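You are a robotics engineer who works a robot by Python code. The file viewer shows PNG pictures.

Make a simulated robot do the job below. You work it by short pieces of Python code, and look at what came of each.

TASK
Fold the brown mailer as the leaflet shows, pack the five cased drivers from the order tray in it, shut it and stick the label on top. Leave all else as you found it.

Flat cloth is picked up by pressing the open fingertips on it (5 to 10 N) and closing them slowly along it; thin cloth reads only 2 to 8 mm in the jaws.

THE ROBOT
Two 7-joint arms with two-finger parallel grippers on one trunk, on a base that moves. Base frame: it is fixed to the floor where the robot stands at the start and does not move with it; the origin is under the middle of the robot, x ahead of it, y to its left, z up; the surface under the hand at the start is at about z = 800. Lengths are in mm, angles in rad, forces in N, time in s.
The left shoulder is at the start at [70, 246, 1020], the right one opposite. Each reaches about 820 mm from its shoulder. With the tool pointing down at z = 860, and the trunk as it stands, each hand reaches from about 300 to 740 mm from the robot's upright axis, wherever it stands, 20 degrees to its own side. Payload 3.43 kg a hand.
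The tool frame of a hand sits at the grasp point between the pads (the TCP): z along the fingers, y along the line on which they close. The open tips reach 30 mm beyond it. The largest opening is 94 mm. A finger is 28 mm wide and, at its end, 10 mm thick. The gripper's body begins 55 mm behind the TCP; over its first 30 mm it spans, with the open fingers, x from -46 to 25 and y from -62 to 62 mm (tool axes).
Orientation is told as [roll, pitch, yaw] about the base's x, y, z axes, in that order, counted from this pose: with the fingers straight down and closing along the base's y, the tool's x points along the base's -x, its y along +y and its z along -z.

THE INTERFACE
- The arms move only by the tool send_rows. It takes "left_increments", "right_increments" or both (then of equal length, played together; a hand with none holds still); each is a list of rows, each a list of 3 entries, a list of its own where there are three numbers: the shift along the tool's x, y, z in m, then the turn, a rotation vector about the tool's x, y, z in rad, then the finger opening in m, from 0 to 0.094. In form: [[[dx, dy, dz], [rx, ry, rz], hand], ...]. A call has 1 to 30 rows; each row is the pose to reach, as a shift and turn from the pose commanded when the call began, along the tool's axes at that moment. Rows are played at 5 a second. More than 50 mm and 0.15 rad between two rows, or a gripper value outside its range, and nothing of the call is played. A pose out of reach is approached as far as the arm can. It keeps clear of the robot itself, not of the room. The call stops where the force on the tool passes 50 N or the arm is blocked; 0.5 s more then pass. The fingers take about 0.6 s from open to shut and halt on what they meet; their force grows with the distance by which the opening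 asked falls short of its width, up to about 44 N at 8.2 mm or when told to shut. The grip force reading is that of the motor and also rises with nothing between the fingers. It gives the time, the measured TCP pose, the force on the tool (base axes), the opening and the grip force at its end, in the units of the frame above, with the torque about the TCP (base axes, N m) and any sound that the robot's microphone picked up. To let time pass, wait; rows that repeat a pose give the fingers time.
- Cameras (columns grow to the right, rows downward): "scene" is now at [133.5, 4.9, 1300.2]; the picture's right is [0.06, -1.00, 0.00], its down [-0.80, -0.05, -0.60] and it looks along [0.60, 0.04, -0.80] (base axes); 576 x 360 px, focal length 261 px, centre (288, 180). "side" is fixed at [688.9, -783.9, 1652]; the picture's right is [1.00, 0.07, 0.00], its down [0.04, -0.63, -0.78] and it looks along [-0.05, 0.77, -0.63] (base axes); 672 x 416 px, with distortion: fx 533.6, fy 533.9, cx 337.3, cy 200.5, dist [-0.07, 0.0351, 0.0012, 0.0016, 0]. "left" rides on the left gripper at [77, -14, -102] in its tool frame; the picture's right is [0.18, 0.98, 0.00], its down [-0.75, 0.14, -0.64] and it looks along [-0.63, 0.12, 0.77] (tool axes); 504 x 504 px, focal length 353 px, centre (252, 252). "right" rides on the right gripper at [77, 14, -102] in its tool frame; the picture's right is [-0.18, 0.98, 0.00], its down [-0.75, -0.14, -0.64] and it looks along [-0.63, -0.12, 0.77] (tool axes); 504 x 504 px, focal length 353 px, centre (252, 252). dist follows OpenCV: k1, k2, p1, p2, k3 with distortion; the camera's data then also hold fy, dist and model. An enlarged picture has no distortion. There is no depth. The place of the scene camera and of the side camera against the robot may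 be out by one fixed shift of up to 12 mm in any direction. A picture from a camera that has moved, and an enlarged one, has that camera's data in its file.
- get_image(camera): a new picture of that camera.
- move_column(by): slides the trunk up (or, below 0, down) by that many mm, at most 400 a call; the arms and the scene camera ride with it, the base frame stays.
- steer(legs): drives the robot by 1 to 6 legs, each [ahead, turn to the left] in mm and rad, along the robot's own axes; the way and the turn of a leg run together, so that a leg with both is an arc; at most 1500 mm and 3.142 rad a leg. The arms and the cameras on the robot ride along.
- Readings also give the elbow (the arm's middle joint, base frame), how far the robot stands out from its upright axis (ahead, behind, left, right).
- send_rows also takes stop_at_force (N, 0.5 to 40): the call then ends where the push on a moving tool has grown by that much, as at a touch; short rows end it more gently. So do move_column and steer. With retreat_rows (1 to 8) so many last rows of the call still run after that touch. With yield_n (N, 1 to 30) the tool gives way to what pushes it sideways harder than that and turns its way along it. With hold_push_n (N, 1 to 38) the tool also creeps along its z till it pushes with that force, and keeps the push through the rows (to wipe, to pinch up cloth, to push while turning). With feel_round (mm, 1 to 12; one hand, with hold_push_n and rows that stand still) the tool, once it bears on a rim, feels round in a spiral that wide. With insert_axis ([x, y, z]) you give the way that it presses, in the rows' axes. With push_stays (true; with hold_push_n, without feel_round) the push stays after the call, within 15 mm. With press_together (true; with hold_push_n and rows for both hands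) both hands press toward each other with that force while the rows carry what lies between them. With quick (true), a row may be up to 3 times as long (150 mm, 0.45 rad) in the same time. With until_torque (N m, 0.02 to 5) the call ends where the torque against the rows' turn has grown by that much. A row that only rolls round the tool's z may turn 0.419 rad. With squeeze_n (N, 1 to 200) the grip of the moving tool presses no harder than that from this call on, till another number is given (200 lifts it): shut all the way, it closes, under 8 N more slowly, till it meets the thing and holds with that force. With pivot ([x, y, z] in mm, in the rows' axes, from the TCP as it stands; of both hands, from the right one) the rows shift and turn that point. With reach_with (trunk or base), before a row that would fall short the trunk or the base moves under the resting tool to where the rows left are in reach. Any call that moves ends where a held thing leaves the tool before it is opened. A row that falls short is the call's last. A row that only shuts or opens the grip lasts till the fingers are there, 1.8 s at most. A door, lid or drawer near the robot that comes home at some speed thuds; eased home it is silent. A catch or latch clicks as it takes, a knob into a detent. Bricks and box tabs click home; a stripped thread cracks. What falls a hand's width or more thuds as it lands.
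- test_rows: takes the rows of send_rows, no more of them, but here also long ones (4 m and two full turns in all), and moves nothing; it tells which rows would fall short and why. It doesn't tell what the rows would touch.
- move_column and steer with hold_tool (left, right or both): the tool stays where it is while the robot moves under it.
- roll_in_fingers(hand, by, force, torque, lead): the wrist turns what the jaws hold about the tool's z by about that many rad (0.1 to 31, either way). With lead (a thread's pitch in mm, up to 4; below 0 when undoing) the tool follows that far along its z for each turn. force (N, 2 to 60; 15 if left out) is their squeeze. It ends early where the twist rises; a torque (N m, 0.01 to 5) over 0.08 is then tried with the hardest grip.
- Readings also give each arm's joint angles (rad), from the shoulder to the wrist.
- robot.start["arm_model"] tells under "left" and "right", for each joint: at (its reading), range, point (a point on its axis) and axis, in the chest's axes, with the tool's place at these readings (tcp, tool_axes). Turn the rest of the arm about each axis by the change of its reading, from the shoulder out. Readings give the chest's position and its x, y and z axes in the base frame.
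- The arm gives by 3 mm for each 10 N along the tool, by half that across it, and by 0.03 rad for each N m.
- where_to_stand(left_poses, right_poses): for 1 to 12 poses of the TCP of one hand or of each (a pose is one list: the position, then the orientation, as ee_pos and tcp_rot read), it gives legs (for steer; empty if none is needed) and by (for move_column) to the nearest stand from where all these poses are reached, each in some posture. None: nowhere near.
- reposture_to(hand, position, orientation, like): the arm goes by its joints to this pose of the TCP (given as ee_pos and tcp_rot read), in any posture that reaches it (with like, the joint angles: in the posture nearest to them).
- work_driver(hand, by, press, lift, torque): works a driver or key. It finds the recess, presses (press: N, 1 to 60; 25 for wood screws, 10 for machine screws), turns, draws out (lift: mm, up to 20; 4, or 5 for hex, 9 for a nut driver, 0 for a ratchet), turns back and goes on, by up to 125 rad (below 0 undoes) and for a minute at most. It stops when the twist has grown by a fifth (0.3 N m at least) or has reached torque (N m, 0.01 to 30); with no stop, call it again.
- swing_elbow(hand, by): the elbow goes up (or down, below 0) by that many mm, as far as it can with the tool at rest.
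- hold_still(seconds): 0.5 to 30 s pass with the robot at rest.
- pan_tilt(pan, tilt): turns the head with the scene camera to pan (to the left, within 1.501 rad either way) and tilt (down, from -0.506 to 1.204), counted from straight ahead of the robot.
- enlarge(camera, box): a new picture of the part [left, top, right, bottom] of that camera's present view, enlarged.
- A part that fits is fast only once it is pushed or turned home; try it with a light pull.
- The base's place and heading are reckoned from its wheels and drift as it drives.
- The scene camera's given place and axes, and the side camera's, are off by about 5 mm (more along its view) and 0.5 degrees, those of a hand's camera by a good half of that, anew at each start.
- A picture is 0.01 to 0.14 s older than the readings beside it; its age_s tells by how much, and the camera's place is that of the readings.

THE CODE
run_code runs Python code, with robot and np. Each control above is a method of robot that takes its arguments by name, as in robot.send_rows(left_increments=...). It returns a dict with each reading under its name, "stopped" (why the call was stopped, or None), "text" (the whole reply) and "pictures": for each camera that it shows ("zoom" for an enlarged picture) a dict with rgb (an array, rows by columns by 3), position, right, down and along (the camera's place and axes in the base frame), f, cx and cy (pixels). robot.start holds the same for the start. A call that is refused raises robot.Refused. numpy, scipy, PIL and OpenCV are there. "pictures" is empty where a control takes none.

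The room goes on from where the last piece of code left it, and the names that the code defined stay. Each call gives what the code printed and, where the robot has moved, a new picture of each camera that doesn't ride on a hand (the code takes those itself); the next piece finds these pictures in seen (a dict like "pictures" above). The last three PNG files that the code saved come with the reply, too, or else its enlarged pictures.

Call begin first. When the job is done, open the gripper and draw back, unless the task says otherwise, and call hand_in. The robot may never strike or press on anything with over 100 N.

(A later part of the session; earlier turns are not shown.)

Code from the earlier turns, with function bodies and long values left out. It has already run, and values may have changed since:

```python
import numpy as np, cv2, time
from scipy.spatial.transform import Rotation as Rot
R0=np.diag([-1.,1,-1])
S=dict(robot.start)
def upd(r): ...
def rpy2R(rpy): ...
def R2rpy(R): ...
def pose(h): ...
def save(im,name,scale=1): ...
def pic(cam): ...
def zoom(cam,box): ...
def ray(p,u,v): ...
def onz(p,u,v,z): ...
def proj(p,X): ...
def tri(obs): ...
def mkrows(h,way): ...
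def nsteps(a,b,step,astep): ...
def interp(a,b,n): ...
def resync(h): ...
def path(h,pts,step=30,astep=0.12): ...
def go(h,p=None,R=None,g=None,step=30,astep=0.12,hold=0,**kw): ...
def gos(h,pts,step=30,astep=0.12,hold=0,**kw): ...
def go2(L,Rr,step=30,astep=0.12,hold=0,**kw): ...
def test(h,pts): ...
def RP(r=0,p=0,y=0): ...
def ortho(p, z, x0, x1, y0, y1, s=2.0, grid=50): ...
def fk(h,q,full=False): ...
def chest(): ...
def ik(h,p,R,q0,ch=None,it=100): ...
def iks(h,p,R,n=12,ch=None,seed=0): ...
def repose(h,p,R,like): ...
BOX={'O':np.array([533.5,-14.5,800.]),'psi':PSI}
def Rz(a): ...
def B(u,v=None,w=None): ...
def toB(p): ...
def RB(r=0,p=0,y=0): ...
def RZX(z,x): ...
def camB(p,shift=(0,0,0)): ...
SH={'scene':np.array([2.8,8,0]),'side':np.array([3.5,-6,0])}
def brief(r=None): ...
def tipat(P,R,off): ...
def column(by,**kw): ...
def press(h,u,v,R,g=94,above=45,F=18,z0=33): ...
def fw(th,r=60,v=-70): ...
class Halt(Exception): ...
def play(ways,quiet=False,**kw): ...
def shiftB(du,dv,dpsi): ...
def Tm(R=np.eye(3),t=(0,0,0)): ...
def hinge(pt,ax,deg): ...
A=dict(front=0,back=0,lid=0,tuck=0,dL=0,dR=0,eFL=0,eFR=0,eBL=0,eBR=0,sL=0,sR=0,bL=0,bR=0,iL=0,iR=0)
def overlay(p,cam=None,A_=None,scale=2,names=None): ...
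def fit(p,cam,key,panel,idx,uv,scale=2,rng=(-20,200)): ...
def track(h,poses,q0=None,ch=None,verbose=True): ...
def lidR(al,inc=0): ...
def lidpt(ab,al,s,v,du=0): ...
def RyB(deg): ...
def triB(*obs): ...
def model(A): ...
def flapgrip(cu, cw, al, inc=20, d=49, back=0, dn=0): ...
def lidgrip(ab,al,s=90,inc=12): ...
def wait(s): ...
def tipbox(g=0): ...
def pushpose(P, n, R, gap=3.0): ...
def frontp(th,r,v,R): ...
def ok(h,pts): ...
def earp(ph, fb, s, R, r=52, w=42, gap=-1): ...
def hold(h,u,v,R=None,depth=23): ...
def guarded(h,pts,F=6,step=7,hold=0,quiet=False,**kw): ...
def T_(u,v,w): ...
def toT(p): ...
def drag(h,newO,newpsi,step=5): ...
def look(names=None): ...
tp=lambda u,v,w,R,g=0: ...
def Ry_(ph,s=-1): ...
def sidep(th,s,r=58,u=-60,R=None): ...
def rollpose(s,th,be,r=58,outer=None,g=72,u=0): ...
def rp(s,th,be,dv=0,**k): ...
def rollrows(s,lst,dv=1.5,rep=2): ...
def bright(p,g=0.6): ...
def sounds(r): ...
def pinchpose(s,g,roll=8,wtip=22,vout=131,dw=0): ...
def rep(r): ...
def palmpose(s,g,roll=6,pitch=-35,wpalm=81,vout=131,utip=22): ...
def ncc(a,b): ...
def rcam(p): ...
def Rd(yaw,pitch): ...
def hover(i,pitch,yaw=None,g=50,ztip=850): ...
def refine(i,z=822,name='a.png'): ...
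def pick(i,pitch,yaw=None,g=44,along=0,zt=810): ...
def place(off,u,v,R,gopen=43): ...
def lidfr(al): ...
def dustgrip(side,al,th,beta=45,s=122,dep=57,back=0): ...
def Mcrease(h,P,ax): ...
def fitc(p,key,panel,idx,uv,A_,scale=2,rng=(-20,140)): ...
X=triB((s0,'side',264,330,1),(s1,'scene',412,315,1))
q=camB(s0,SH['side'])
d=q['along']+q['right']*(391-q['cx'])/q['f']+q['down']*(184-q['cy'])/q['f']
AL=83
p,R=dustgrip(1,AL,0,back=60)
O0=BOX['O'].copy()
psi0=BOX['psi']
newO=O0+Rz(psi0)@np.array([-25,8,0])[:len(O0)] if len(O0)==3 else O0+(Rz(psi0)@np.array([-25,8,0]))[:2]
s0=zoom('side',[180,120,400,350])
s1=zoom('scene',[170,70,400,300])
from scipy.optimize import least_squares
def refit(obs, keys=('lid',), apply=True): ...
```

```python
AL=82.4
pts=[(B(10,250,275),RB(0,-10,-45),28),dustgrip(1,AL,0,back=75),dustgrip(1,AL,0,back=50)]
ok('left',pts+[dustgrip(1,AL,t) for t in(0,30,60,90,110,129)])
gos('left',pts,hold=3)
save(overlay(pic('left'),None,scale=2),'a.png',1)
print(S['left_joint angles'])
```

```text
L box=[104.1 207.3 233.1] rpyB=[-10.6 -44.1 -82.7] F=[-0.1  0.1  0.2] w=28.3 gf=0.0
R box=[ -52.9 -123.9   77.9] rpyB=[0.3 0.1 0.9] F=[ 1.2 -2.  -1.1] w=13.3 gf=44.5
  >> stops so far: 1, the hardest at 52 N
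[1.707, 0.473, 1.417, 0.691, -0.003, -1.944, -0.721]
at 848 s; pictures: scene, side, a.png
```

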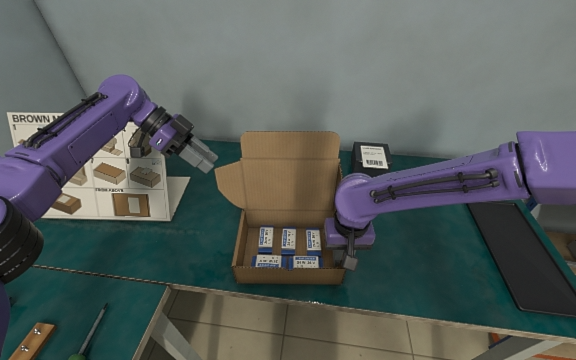

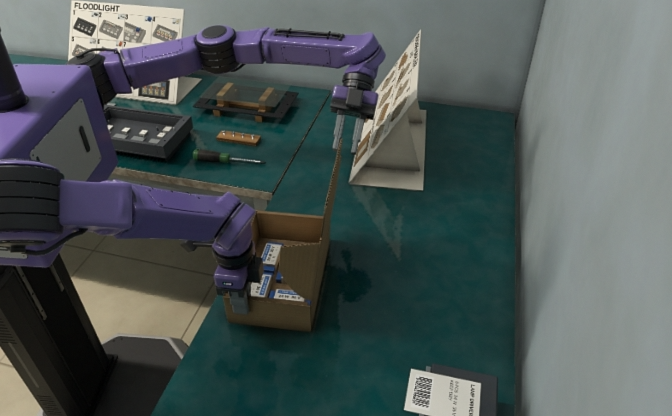

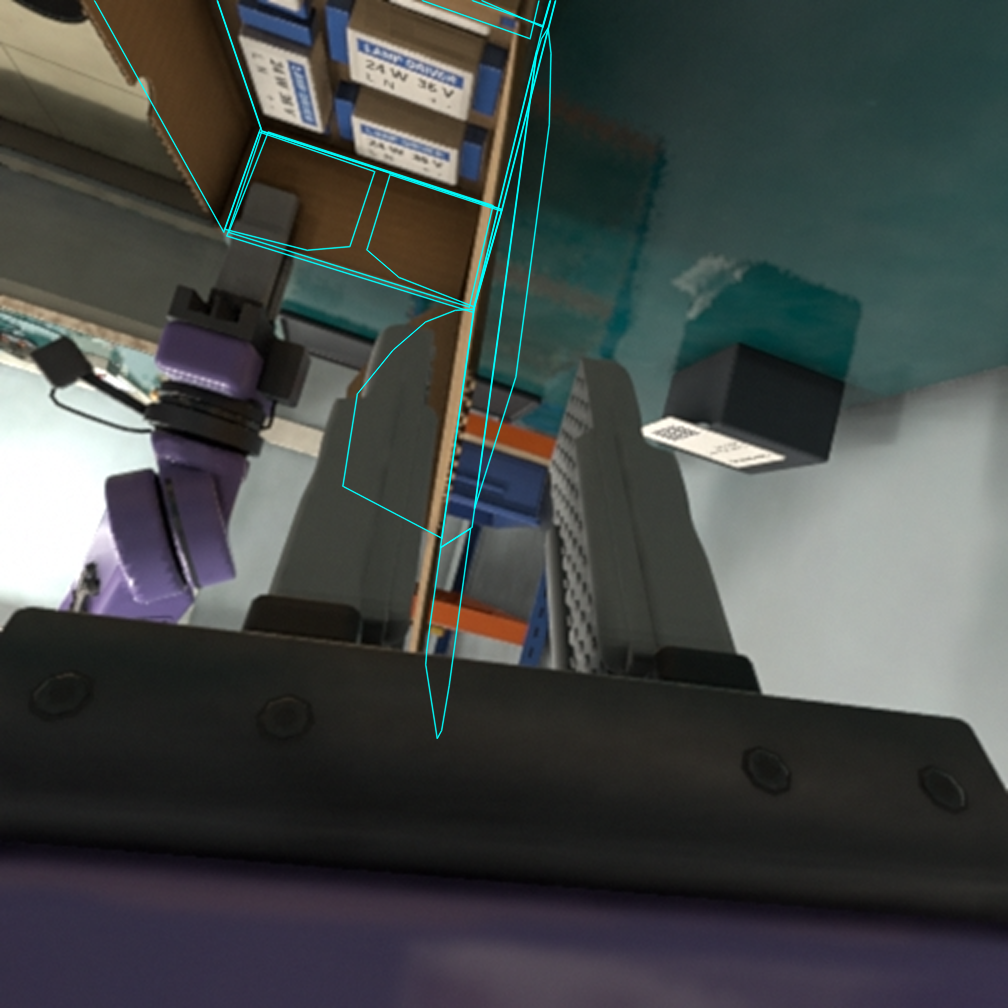

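```python
AL=84.3
go('left',*dustgrip(1,AL,0,back=50),hold=1,quiet=True)
guarded('left',[dustgrip(1,AL,0)],F=3,step=6,hold=1,quiet=True)
p1=pic('left')['rgb']
go('left',g=0,hold=6,squeeze_n=20)
for a,b in((0,44),(44,88)):
    r=gos('left',[dustgrip(1,AL,t) for t in np.arange(a+4,b+1,4)],hold=1,stop_at_force=12)
    if r['stopped']: break
save(np.hstack([p1,pic('left')['rgb']]),'a.png',1.3)
```

```text
L box=[ 95.3 172.4 198. ] rpyB=[ -8.5 -44.5 -84.2] F=[ 0.  -0.2 -0.2] w=6.7 gf=23.1
R box=[ -53.  -123.5   78. ] rpyB=[ 0.2 -0.2  1. ] F=[-1.1 -1.4  1.1] w=13.2 gf=44.1
  >> stops so far: 1, the hardest at 52 N
L box=[ 55.2 156.7 202.7] rpyB=[ -5.3 -40.9 -42.8] F=[-1.2  3.   2.2] w=6.7 gf=23.3
R box=[ -53.2 -123.8   78. ] rpyB=[ 0.1 -0.1  0.9] F=[-0.9 -2.6  0.9] w=13.0 gf=44.2
  >> stops so far: 1, the hardest at 52 N
L box=[ 37.3 117.4 205.8] rpyB=[ -0.2 -39.5  -2.1] F=[-1.1  0.7  3.3] w=6.7 gf=22.5
R box=[ -53.2 -123.8   78. ] rpyB=[ 0.2 -0.2  0.9] F=[ 1.2 -1.3 -0.6] w=13.0 gf=44.1
  >> stops so far: 1, the hardest at 52 N
at 860 s; pictures: scene, side, a.png
```

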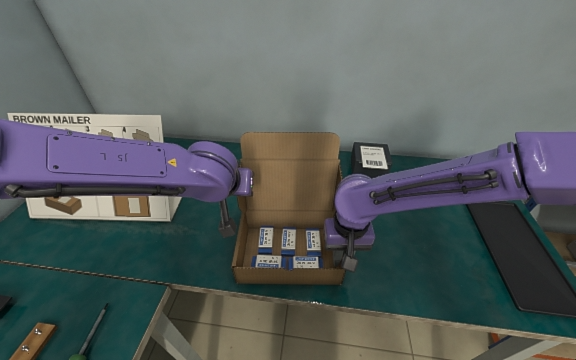

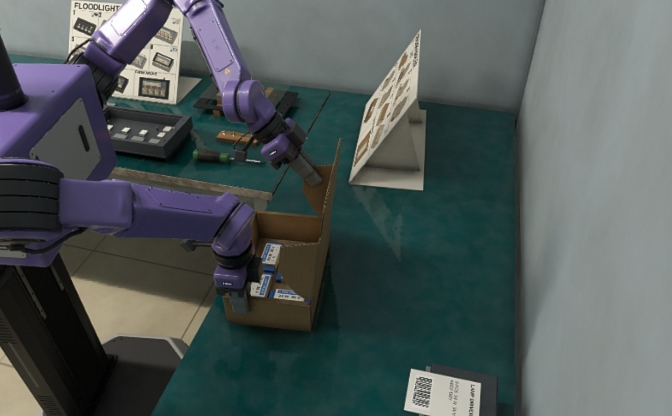

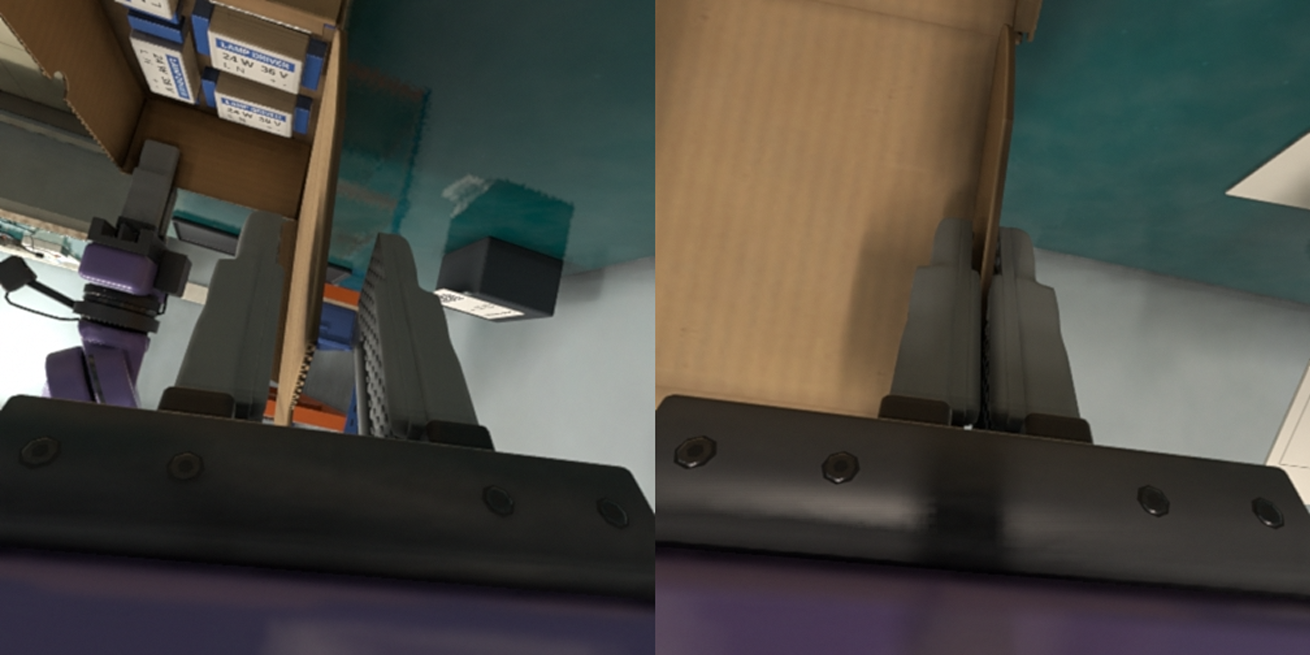

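```python
r=gos('left',[dustgrip(1,AL,t) for t in np.linspace(92,128,10)],hold=5,stop_at_force=12)
gos('left',[dustgrip(1,AL,t) for t in np.linspace(124,90,8)],hold=2,quiet=True)
go('left',g=28,hold=4)
save(overlay(pic('left'),None,{**A,'dL':90,'lid':-6.5},scale=2),'a.png',1)
```

```text
L box=[ 49.7  79.3 203.5] rpyB=[  4.9 -40.3  34.5] F=[0.6 1.4 2.4] w=6.7 gf=22.3
R box=[ -53.3 -124.1   78.1] rpyB=[ 0.1 -0.1  0.9] F=[ 0.8 -1.2  0.5] w=13.0 gf=43.9
  >> stops so far: 1, the hardest at 52 N
L box=[ 36.8 114.7 201.8] rpyB=[  0.1 -39.5  -0.4] F=[-0.2 -0.6 -0.2] w=27.6 gf=0.0
R box=[ -52.8 -124.    78.1] rpyB=[ 0.2 -0.1  1. ] F=[ 0.2 -1.1  0.4] w=12.9 gf=44.2
  >> stops so far: 1, the hardest at 52 N
at 867 s; pictures: scene, side, a.png
```

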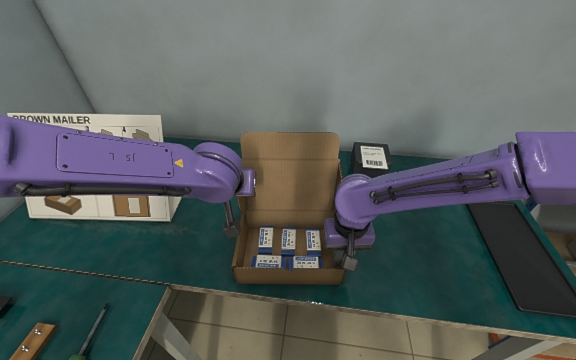

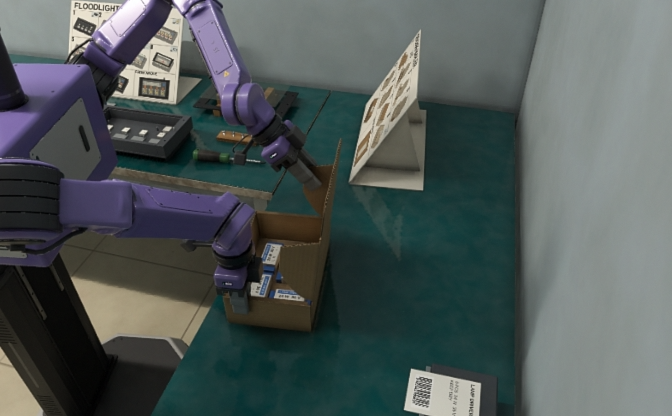

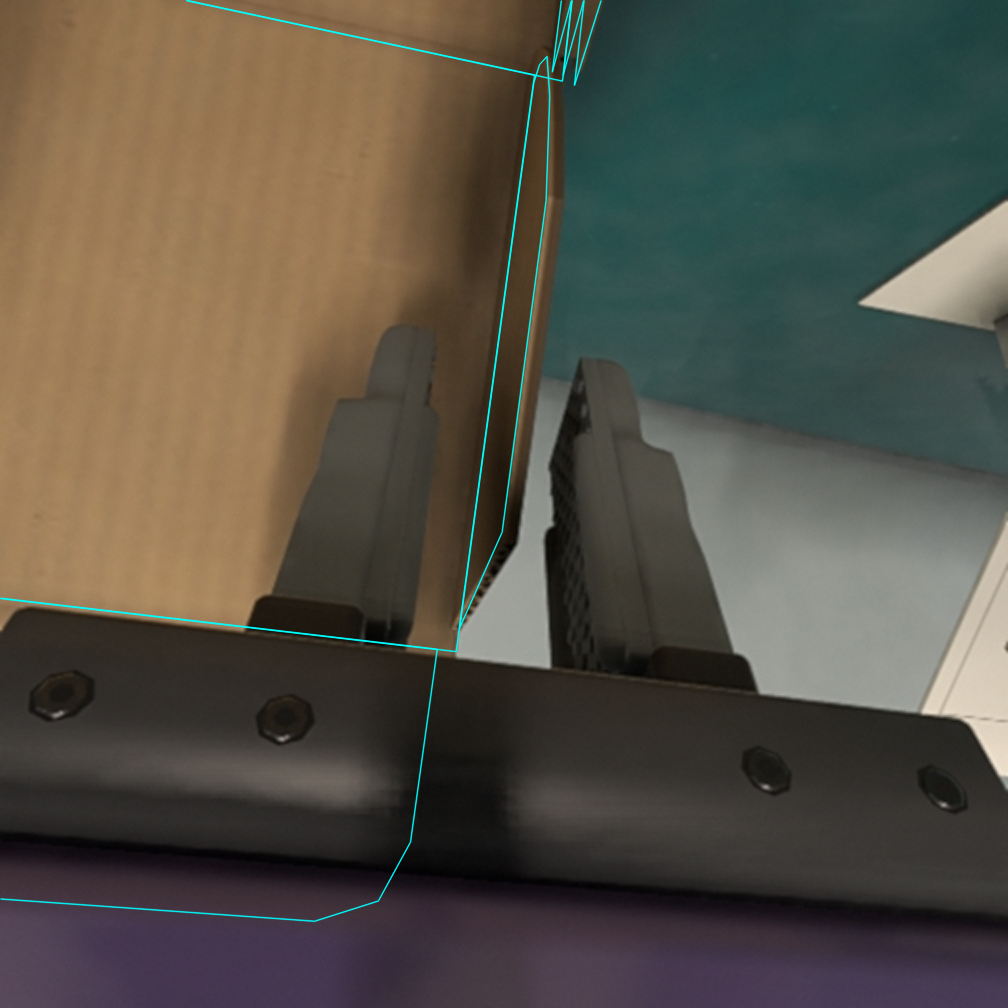

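```python
A.update(dL=88,lid=-6.5)
guarded('left',[dustgrip(1,AL,90,back=55)],F=4,step=12,quiet=True)
def tuckgrip(al,th,gam=35,v=72,dep=62,back=0,side=1):
    H,d,n=lidfr(al);t_=np.radians(th);g=np.radians(gam)
    t=d*np.cos(t_)+n*np.sin(t_);e=np.array([0,side,0])
    z=-t*np.cos(g)-e*np.sin(g);x=e*np.cos(g)-t*np.sin(g)
    return B(H+160.5*d+t*dep+e*v-z*back),RZX(z,x)
AL=83.5
pts=[(B(-10,150,320),RB(0,-30,-30)),(B(40,130,365),RB(0,-33,-65)),tuckgrip(AL,0,back=60)]
ok('left',pts+[tuckgrip(AL,t) for t in(0,25,50,75,90,105)]+[tuckgrip(AL,65,back=60)])
gos('left',pts,hold=3)
save(overlay(pic('left'),None,scale=2),'a.png',1)
print(S['left_joint angles'])
```

```text
left hand would fall short: row 3 (row 3: the arm is stretched; short by 5.0 mm and 0.017 rad; another posture of the arm reaches the last pose; with reach_with the robot looks for a place from which the rows are in reach)
Traceback (most recent call last):
  File "code115", line 10, in <module>
    ok('left',pts+[tuckgrip(AL,t) for t in(0,25,50,75,90,105)]+[tuckgrip(AL,65,back=60)])
    ~~^^^^^^^^^^^^^^^^^^^^^^^^^^^^^^^^^^^^^^^^^^^^^^^^^^^^^^^^^^^^^^^^^^^^^^^^^^^^^^^^^^^
  File "code35", line 8, in ok
    if 'every row is in reach' not in r['text']: print(r['text']); raise Halt()
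                                                                   ^^^^^^^^^^^^
Halt
at 870 s; pictures: scene, side
```

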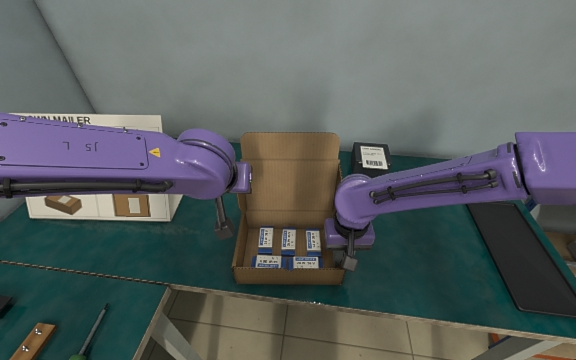

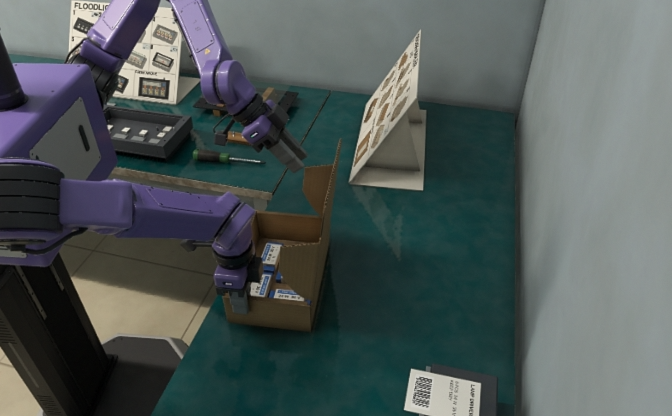

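```python
column(60,hold_tool='both')
TG=lambda t,**k:tuckgrip(AL,t,gam=38,v=78,dep=60,**k)
pts=[(B(-10,150,320),RB(0,-30,-30)),(B(40,130,365),RB(0,-35,-65)),TG(0,back=62)]
ok('left',pts+[TG(t) for t in(0,25,50,75,90,105)]+[TG(65,back=60)])
gos('left',pts,hold=3)
save(overlay(pic('left'),None,scale=2),'a.png',1)
print(S['left_joint angles'])
```

```text
chest [0.3, -0.1, 1178.1] None
L box=[113.9 114.6 344.5] rpyB=[ -8.  -37.6 -85.5] F=[0.2 0.1 0.4] w=27.6 gf=0.1
R box=[ -53.  -124.1   78.4] rpyB=[0.2 0.2 0.9] F=[-0.4 -0.4 -0.1] w=12.3 gf=43.9
  >> stops so far: 1, the hardest at 52 N
[1.826, 0.232, 1.351, 0.579, -0.009, -1.939, -0.593]
at 875 s; pictures: scene, side, a.png
```

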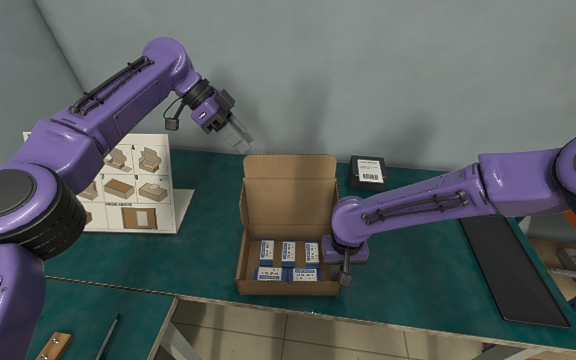

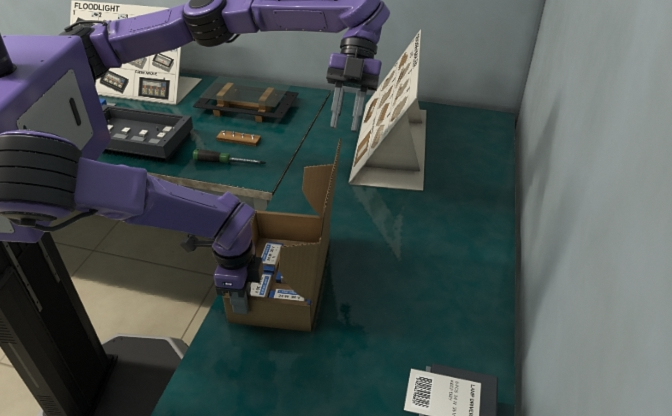

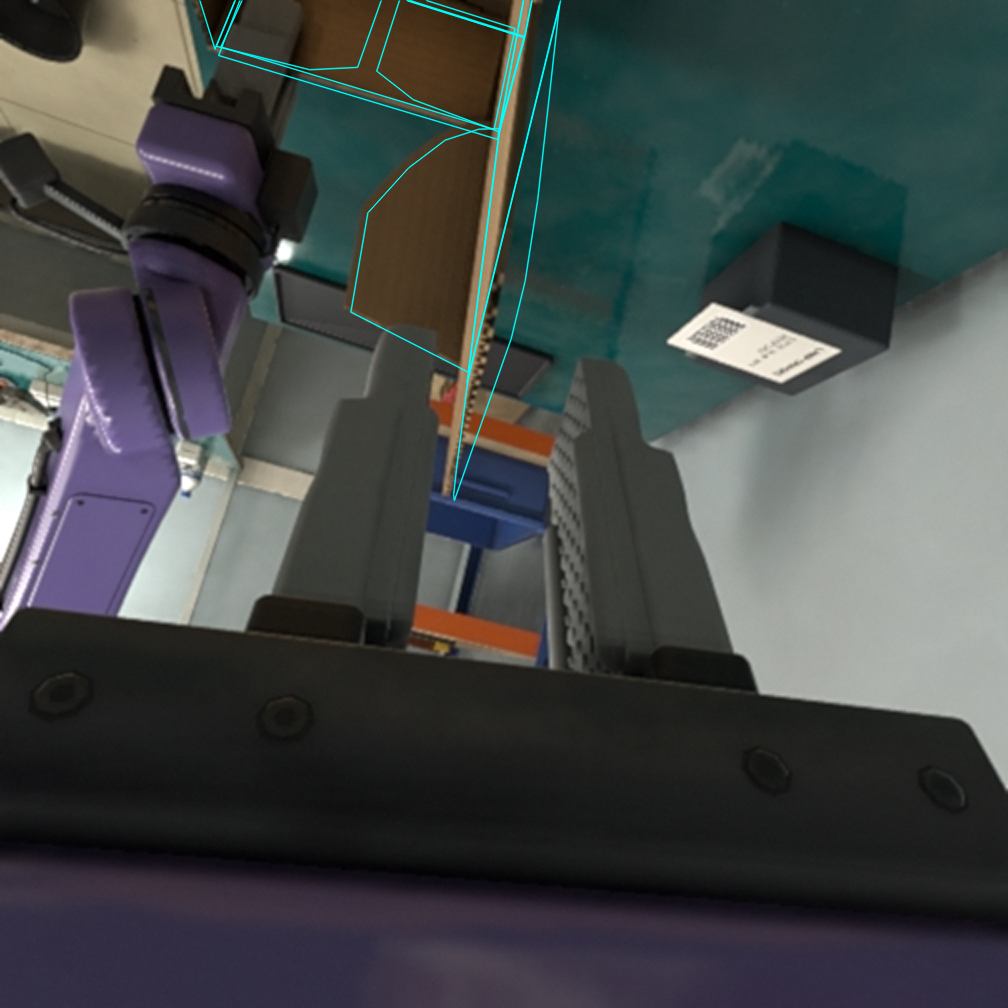

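```python
AL=84.2
guarded('left',[TG(0,back=50),TG(0)],F=3,step=6,hold=1,quiet=True)
p1=pic('left')['rgb']
go('left',g=0,hold=6,squeeze_n=28)
for a,b in((0,40),(40,80)):
    r=gos('left',[TG(t) for t in np.arange(a+4,b+1,4)],hold=1,stop_at_force=12)
    if r['stopped']: break
save(np.hstack([p1,pic('left')['rgb']]),'a.png',1.3)
s0=zoom('side',[180,120,400,350]);save(overlay(s0,'side',{**A,'tuck':80,'lid':-5.8}),'b.png',0.8)
```

```text
L box=[107.7  75.4 297.7] rpyB=[ -7.4 -37.5 -85.2] F=[-0.3 -0.  -0.7] w=6.2 gf=39.2
R box=[ -52.9 -121.8   78.2] rpyB=[ 0.1 -0.1  1. ] F=[-2.3 -0.9  1.1] w=11.9 gf=43.7
  >> stops so far: 1, the hardest at 52 N
L box=[ 63.4  74.8 288. ] rpyB=[  40.7  -30.5 -113. ] F=[-1.8 -3.8  2.3] w=6.2 gf=39.2
R box=[ -52.7 -121.7   78.2] rpyB=[ 0.  -0.3  0.9] F=[0.6 1.7 2.9] w=11.8 gf=43.9
  >> stops so far: 1, the hardest at 52 N
L box=[ 41.6  75.7 254.3] rpyB=[  77.3   -9.9 -126.8] F=[-1.9 -4.8  0.3] w=6.2 gf=40.4
R box=[ -52.5 -122.9   78.4] rpyB=[0.  0.  0.8] F=[1.1 2.  4.1] w=12.1 gf=43.9
  >> stops so far: 1, the hardest at 52 N
at 886 s; pictures: scene, side, a.png, b.png
```

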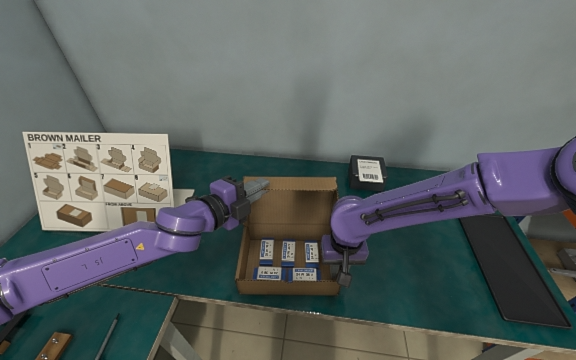

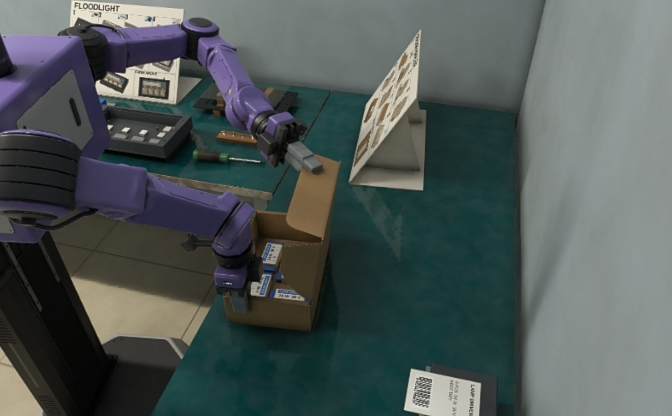

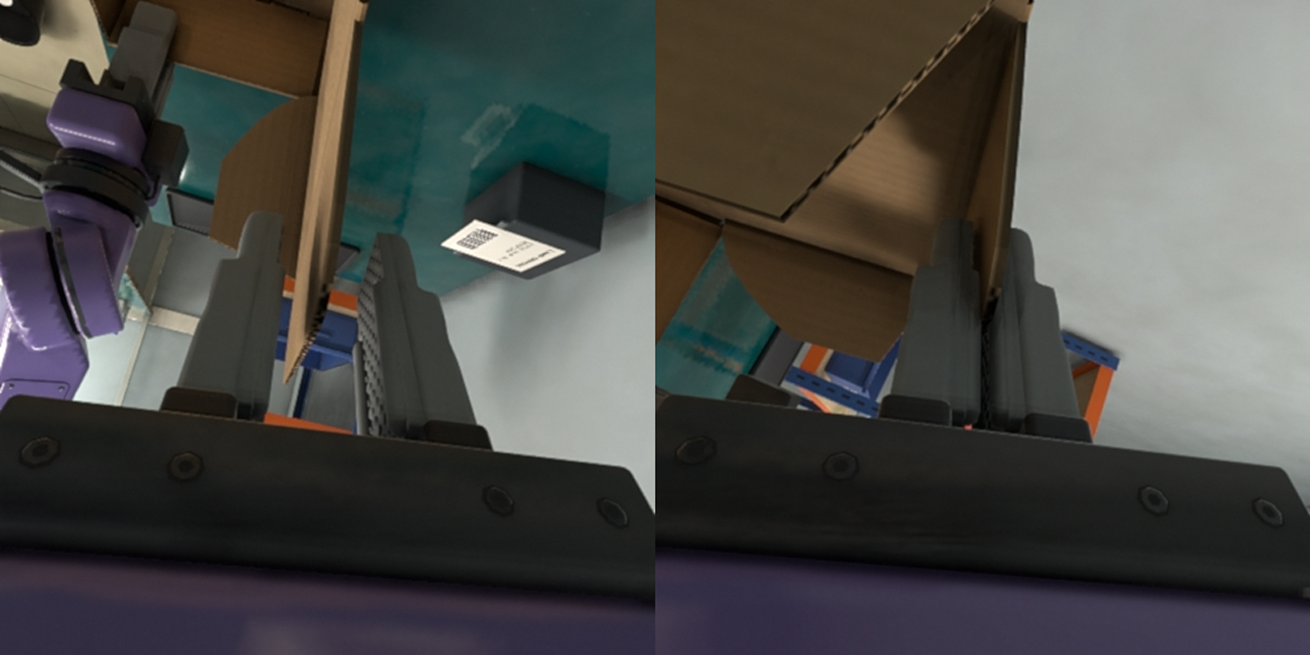

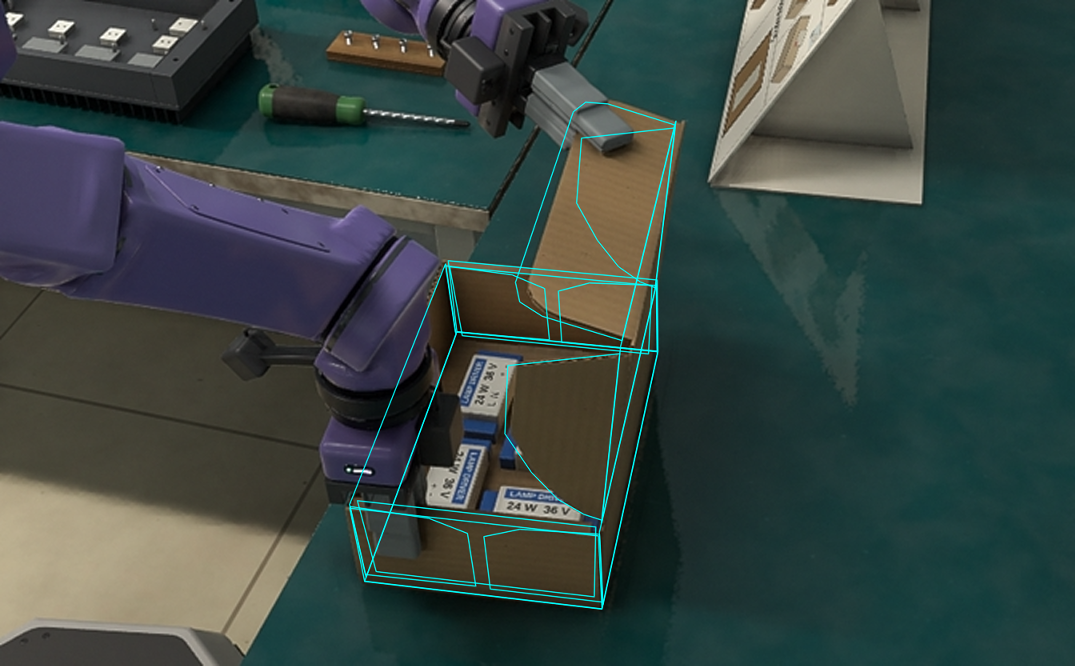

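```python
go('right',g=0,hold=2,squeeze_n=18,quiet=True)
r=gos('left',[TG(t) for t in np.linspace(84,103,6)],hold=1,stop_at_force=12)
gos('left',[TG(t) for t in np.linspace(99,66,8)],hold=2,quiet=True)
go('left',g=30,hold=4)
p1=pic('left');
s0=zoom('side',[180,120,400,350]);save(overlay(s0,'side',{**A,'tuck':65,'lid':-6.5}),'b.png',0.8)
save(overlay(p1,None,{**A,'tuck':65,'lid':-6.5}),'a.png',0.8)
```

```text
L box=[ 39.3  76.5 229.8] rpyB=[  95.7    4.1 -128.2] F=[-1.7 -4.9  0.1] w=6.3 gf=39.3
R box=[ -50.  -122.    79.2] rpyB=[0.2 0.  1. ] F=[2.7 3.  3.4] w=12.5 gf=19.5
  >> stops so far: 1, the hardest at 52 N
L box=[ 48.3  77.6 267. ] rpyB=[  66.1  -17.5 -124.7] F=[0.3 0.5 0.4] w=30.3 gf=0.1
R box=[ -50.2 -121.9   79.1] rpyB=[ 0.1 -0.3  1.2] F=[3.  3.  2.4] w=12.5 gf=19.7
  >> stops so far: 1, the hardest at 52 N
at 892 s; pictures: scene, side, b.png, a.png
```

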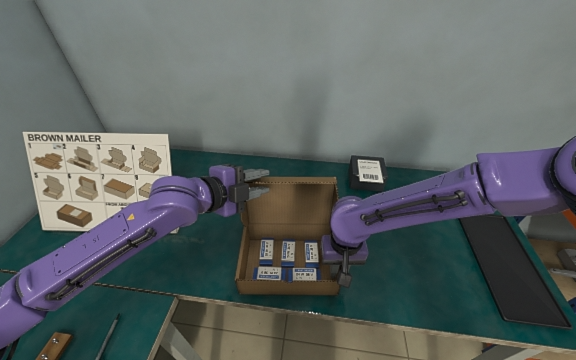

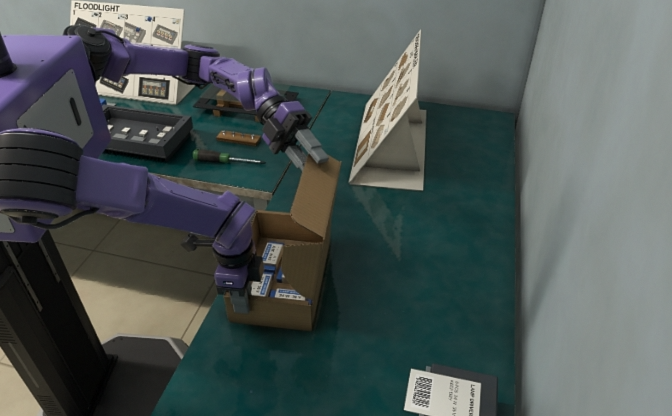

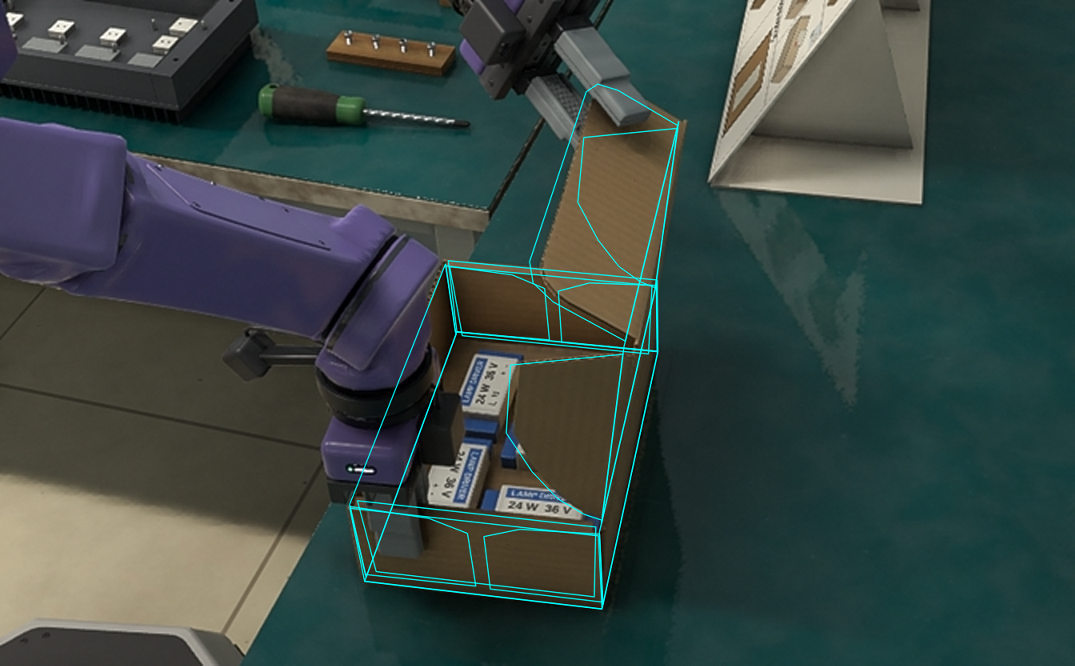

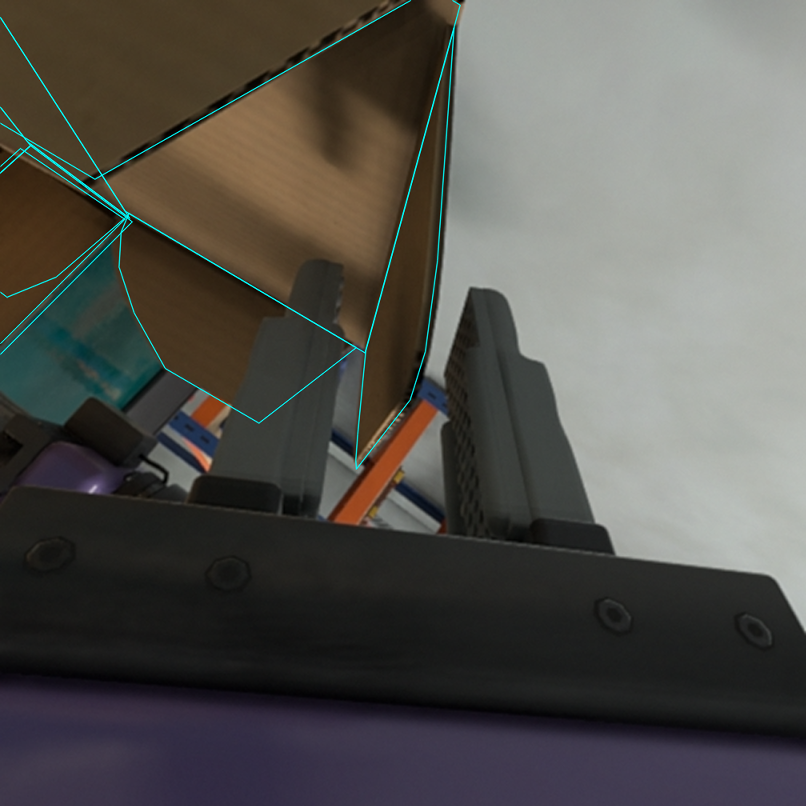

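```python
A.update(tuck=65.5)
guarded('left',[TG(66,back=55)],F=4,step=12,quiet=True)
pts=[(B(-30,220,290),RB(0,-20,-60))];ok('left',pts);gos('left',pts,quiet=True)
go('right',g=28,hold=3,quiet=True)
pts=[(B(-52,-124,130),),(B(-60,-240,200),RB(0,0,30))];ok('right',pts);gos('right',pts,hold=1,squeeze_n=200)
s0=zoom('side',[180,120,400,350]);s1=zoom('scene',[190,140,400,310])
save(overlay(s0,'side'),'a.png',1);save(overlay(s1,'scene'),'b.png',1)
```

```text
L box=[-29.2 220.8 290.6] rpyB=[  0.2 -20.2 -60.5] F=[ 0.6 -0.8  0. ] w=30.3 gf=0.1
R box=[ -58.6 -237.9  198.9] rpyB=[-0.3  0.1 30.5] F=[ 0.2 -0.4 -0.3] w=28.6 gf=0.2
  >> stops so far: 1, the hardest at 52 N
at 901 s; pictures: scene, side, a.png, b.png
```

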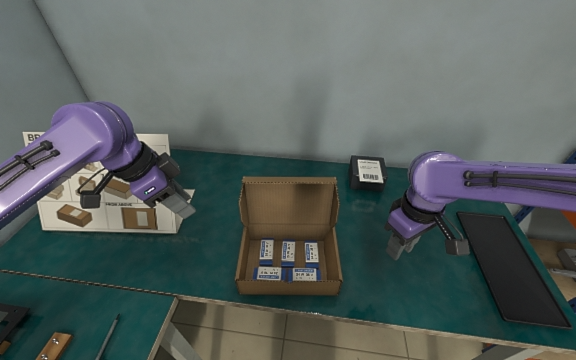

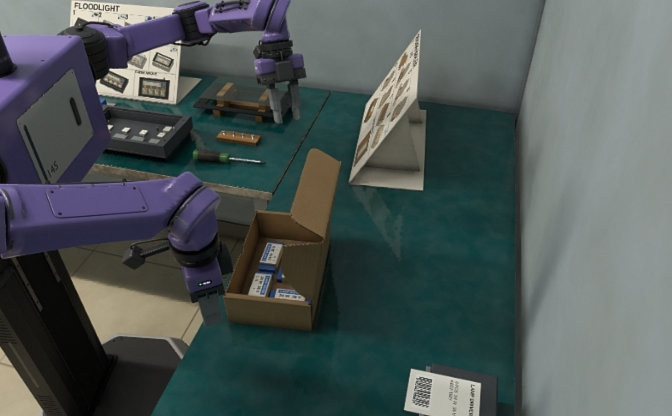

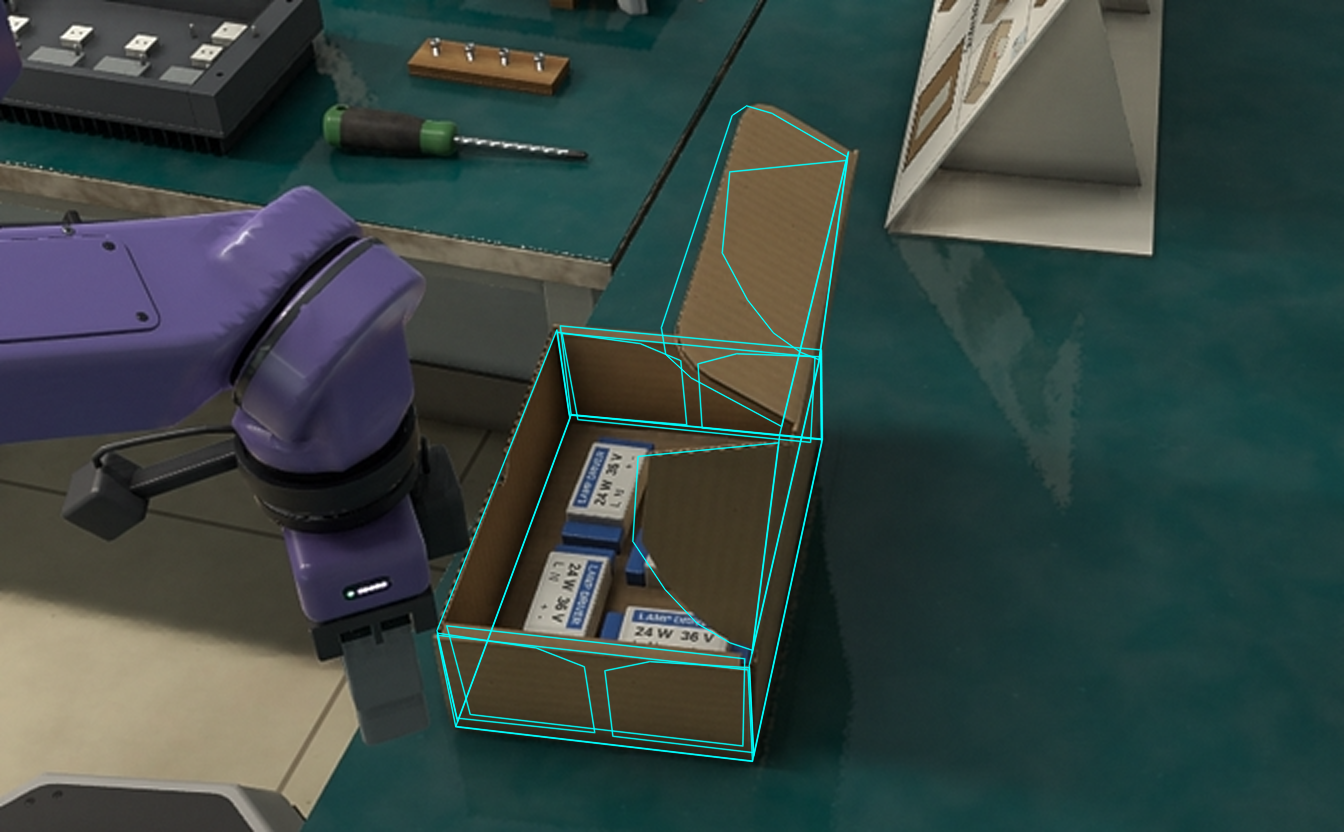

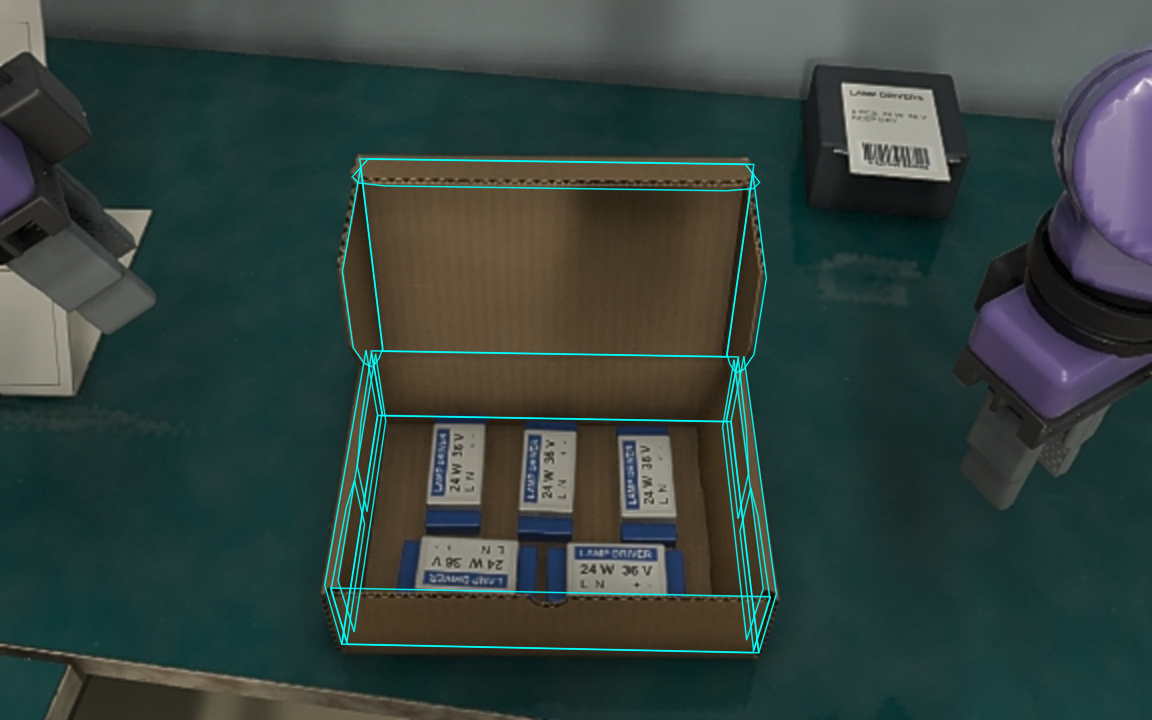

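```python
z1=zoom('scene',[290,225,360,305]);z2=zoom('scene',[225,225,295,305])
save(np.hstack([z2['rgb'][:,100:476],z1['rgb'][:,100:476]]),'a.png',2)
pts=[(B(-20,-100,170),RB(0,0,0),40)];ok('right',pts);gos('right',pts,hold=2)
save(pic('right')['rgb'],'b.png',2)
```

```text
L box=[-29.2 220.8 290.5] rpyB=[  0.2 -20.2 -60.5] F=[-0.4 -0.1 -0.2] w=30.3 gf=0.0
R box=[-19.  -97.5 168.7] rpyB=[-0.2 -0.1  0.4] F=[ 0.4  0.4 -0.3] w=40.2 gf=0.1
  >> stops so far: 1, the hardest at 52 N
at 904 s; pictures: scene, side, a.png, b.png
```

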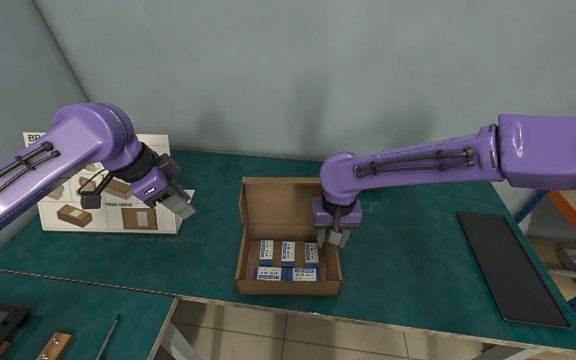

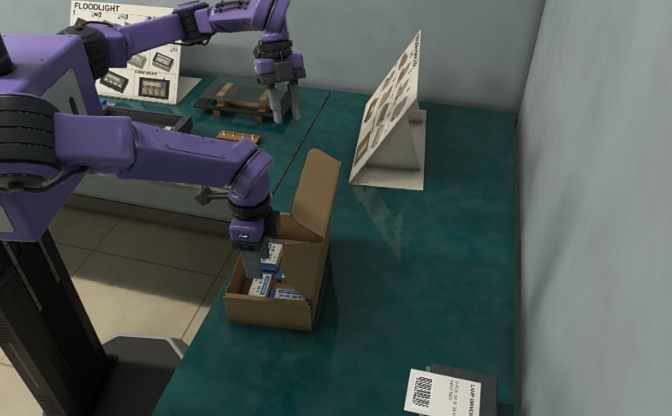

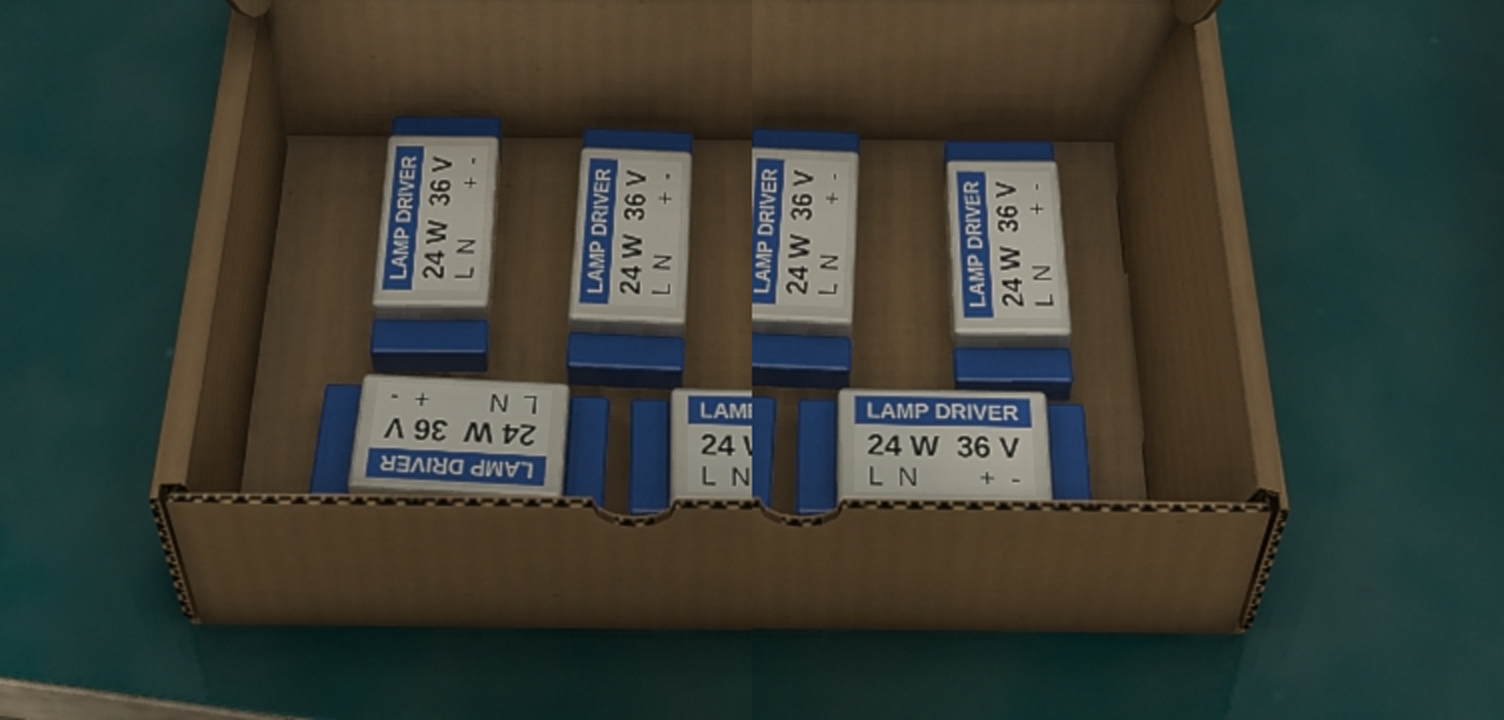

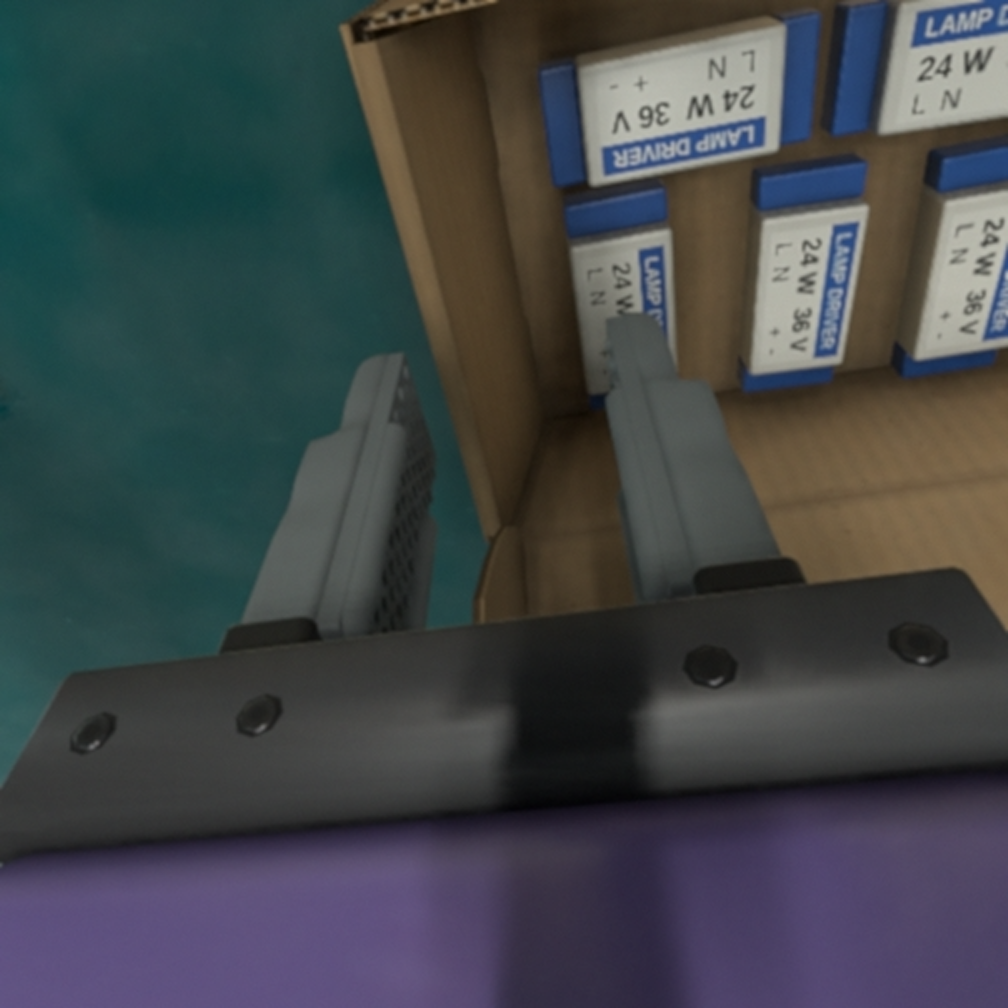

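```python
refit([(s1,'scene',2,('lid',2),(358,156)),(s1,'scene',2,('lid',3),(749,159)),
       (s1,'scene',2,(-83,127.5,1),(342,651)),(s1,'scene',2,(-83,-127.5,1),(760,654)),
       (s0,'side',2,(83,-128.5,1),(754,761)),(s0,'side',2,(-83,-128.5,1),(455,727)),(s0,'side',2,('lid',2),(856,151))])
def pinch2(s,g,roll=8,pitch=-18,wtip=30,vout=131.5,utip=0):
    R=Rz(BOX['psi'])@Rot.from_rotvec([np.radians(s*roll),0,0]).as_matrix()@Rot.from_rotvec([0,np.radians(pitch),0]).as_matrix()@R0
    Rb=Rz(-BOX['psi'])@R;a=np.radians(roll)
    tipo=np.array([utip,s*(vout+(77-wtip)*np.tan(a)),wtip])
    return B(tipo-Rb@np.array([0,s*g/2,30])),R,g
p,R,g=pinch2(-1,42,vout=137)
pts=[(p-R[:,2]*80,R,g)];ok('right',pts+[(p,R,g),palmpose(-1,36,wpalm=76)])
gos('right',pts,step=15,hold=1,quiet=True)
guarded('right',[(p,R,g)],F=4,step=8,hold=1)
save(bright(pic('right')),'a.png',1.6)
s0=zoom('side',[200,230,340,345]);save(s0,'b.png',1.6)
```

```text
[-1.8  0.7  0.7 -2.5] [-1. -0. -0. -1. -1. -1. -1. -1. -2. -0. -0.  2. -1.  1.]
L box=[-24.6 220.4 290.6] rpyB=[  0.2 -20.2 -61.2] F=[-0.3 -0.5 -0.5] w=30.3 gf=0.0
R box=[  -8.5 -118.7   55.3] rpyB=[ -8.7 -17.8   3.4] F=[-0.2 -0.  -0.2] w=41.6 gf=0.0
  >> stops so far: 1, the hardest at 52 N
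at 909 s; pictures: scene, side, a.png, b.png
```

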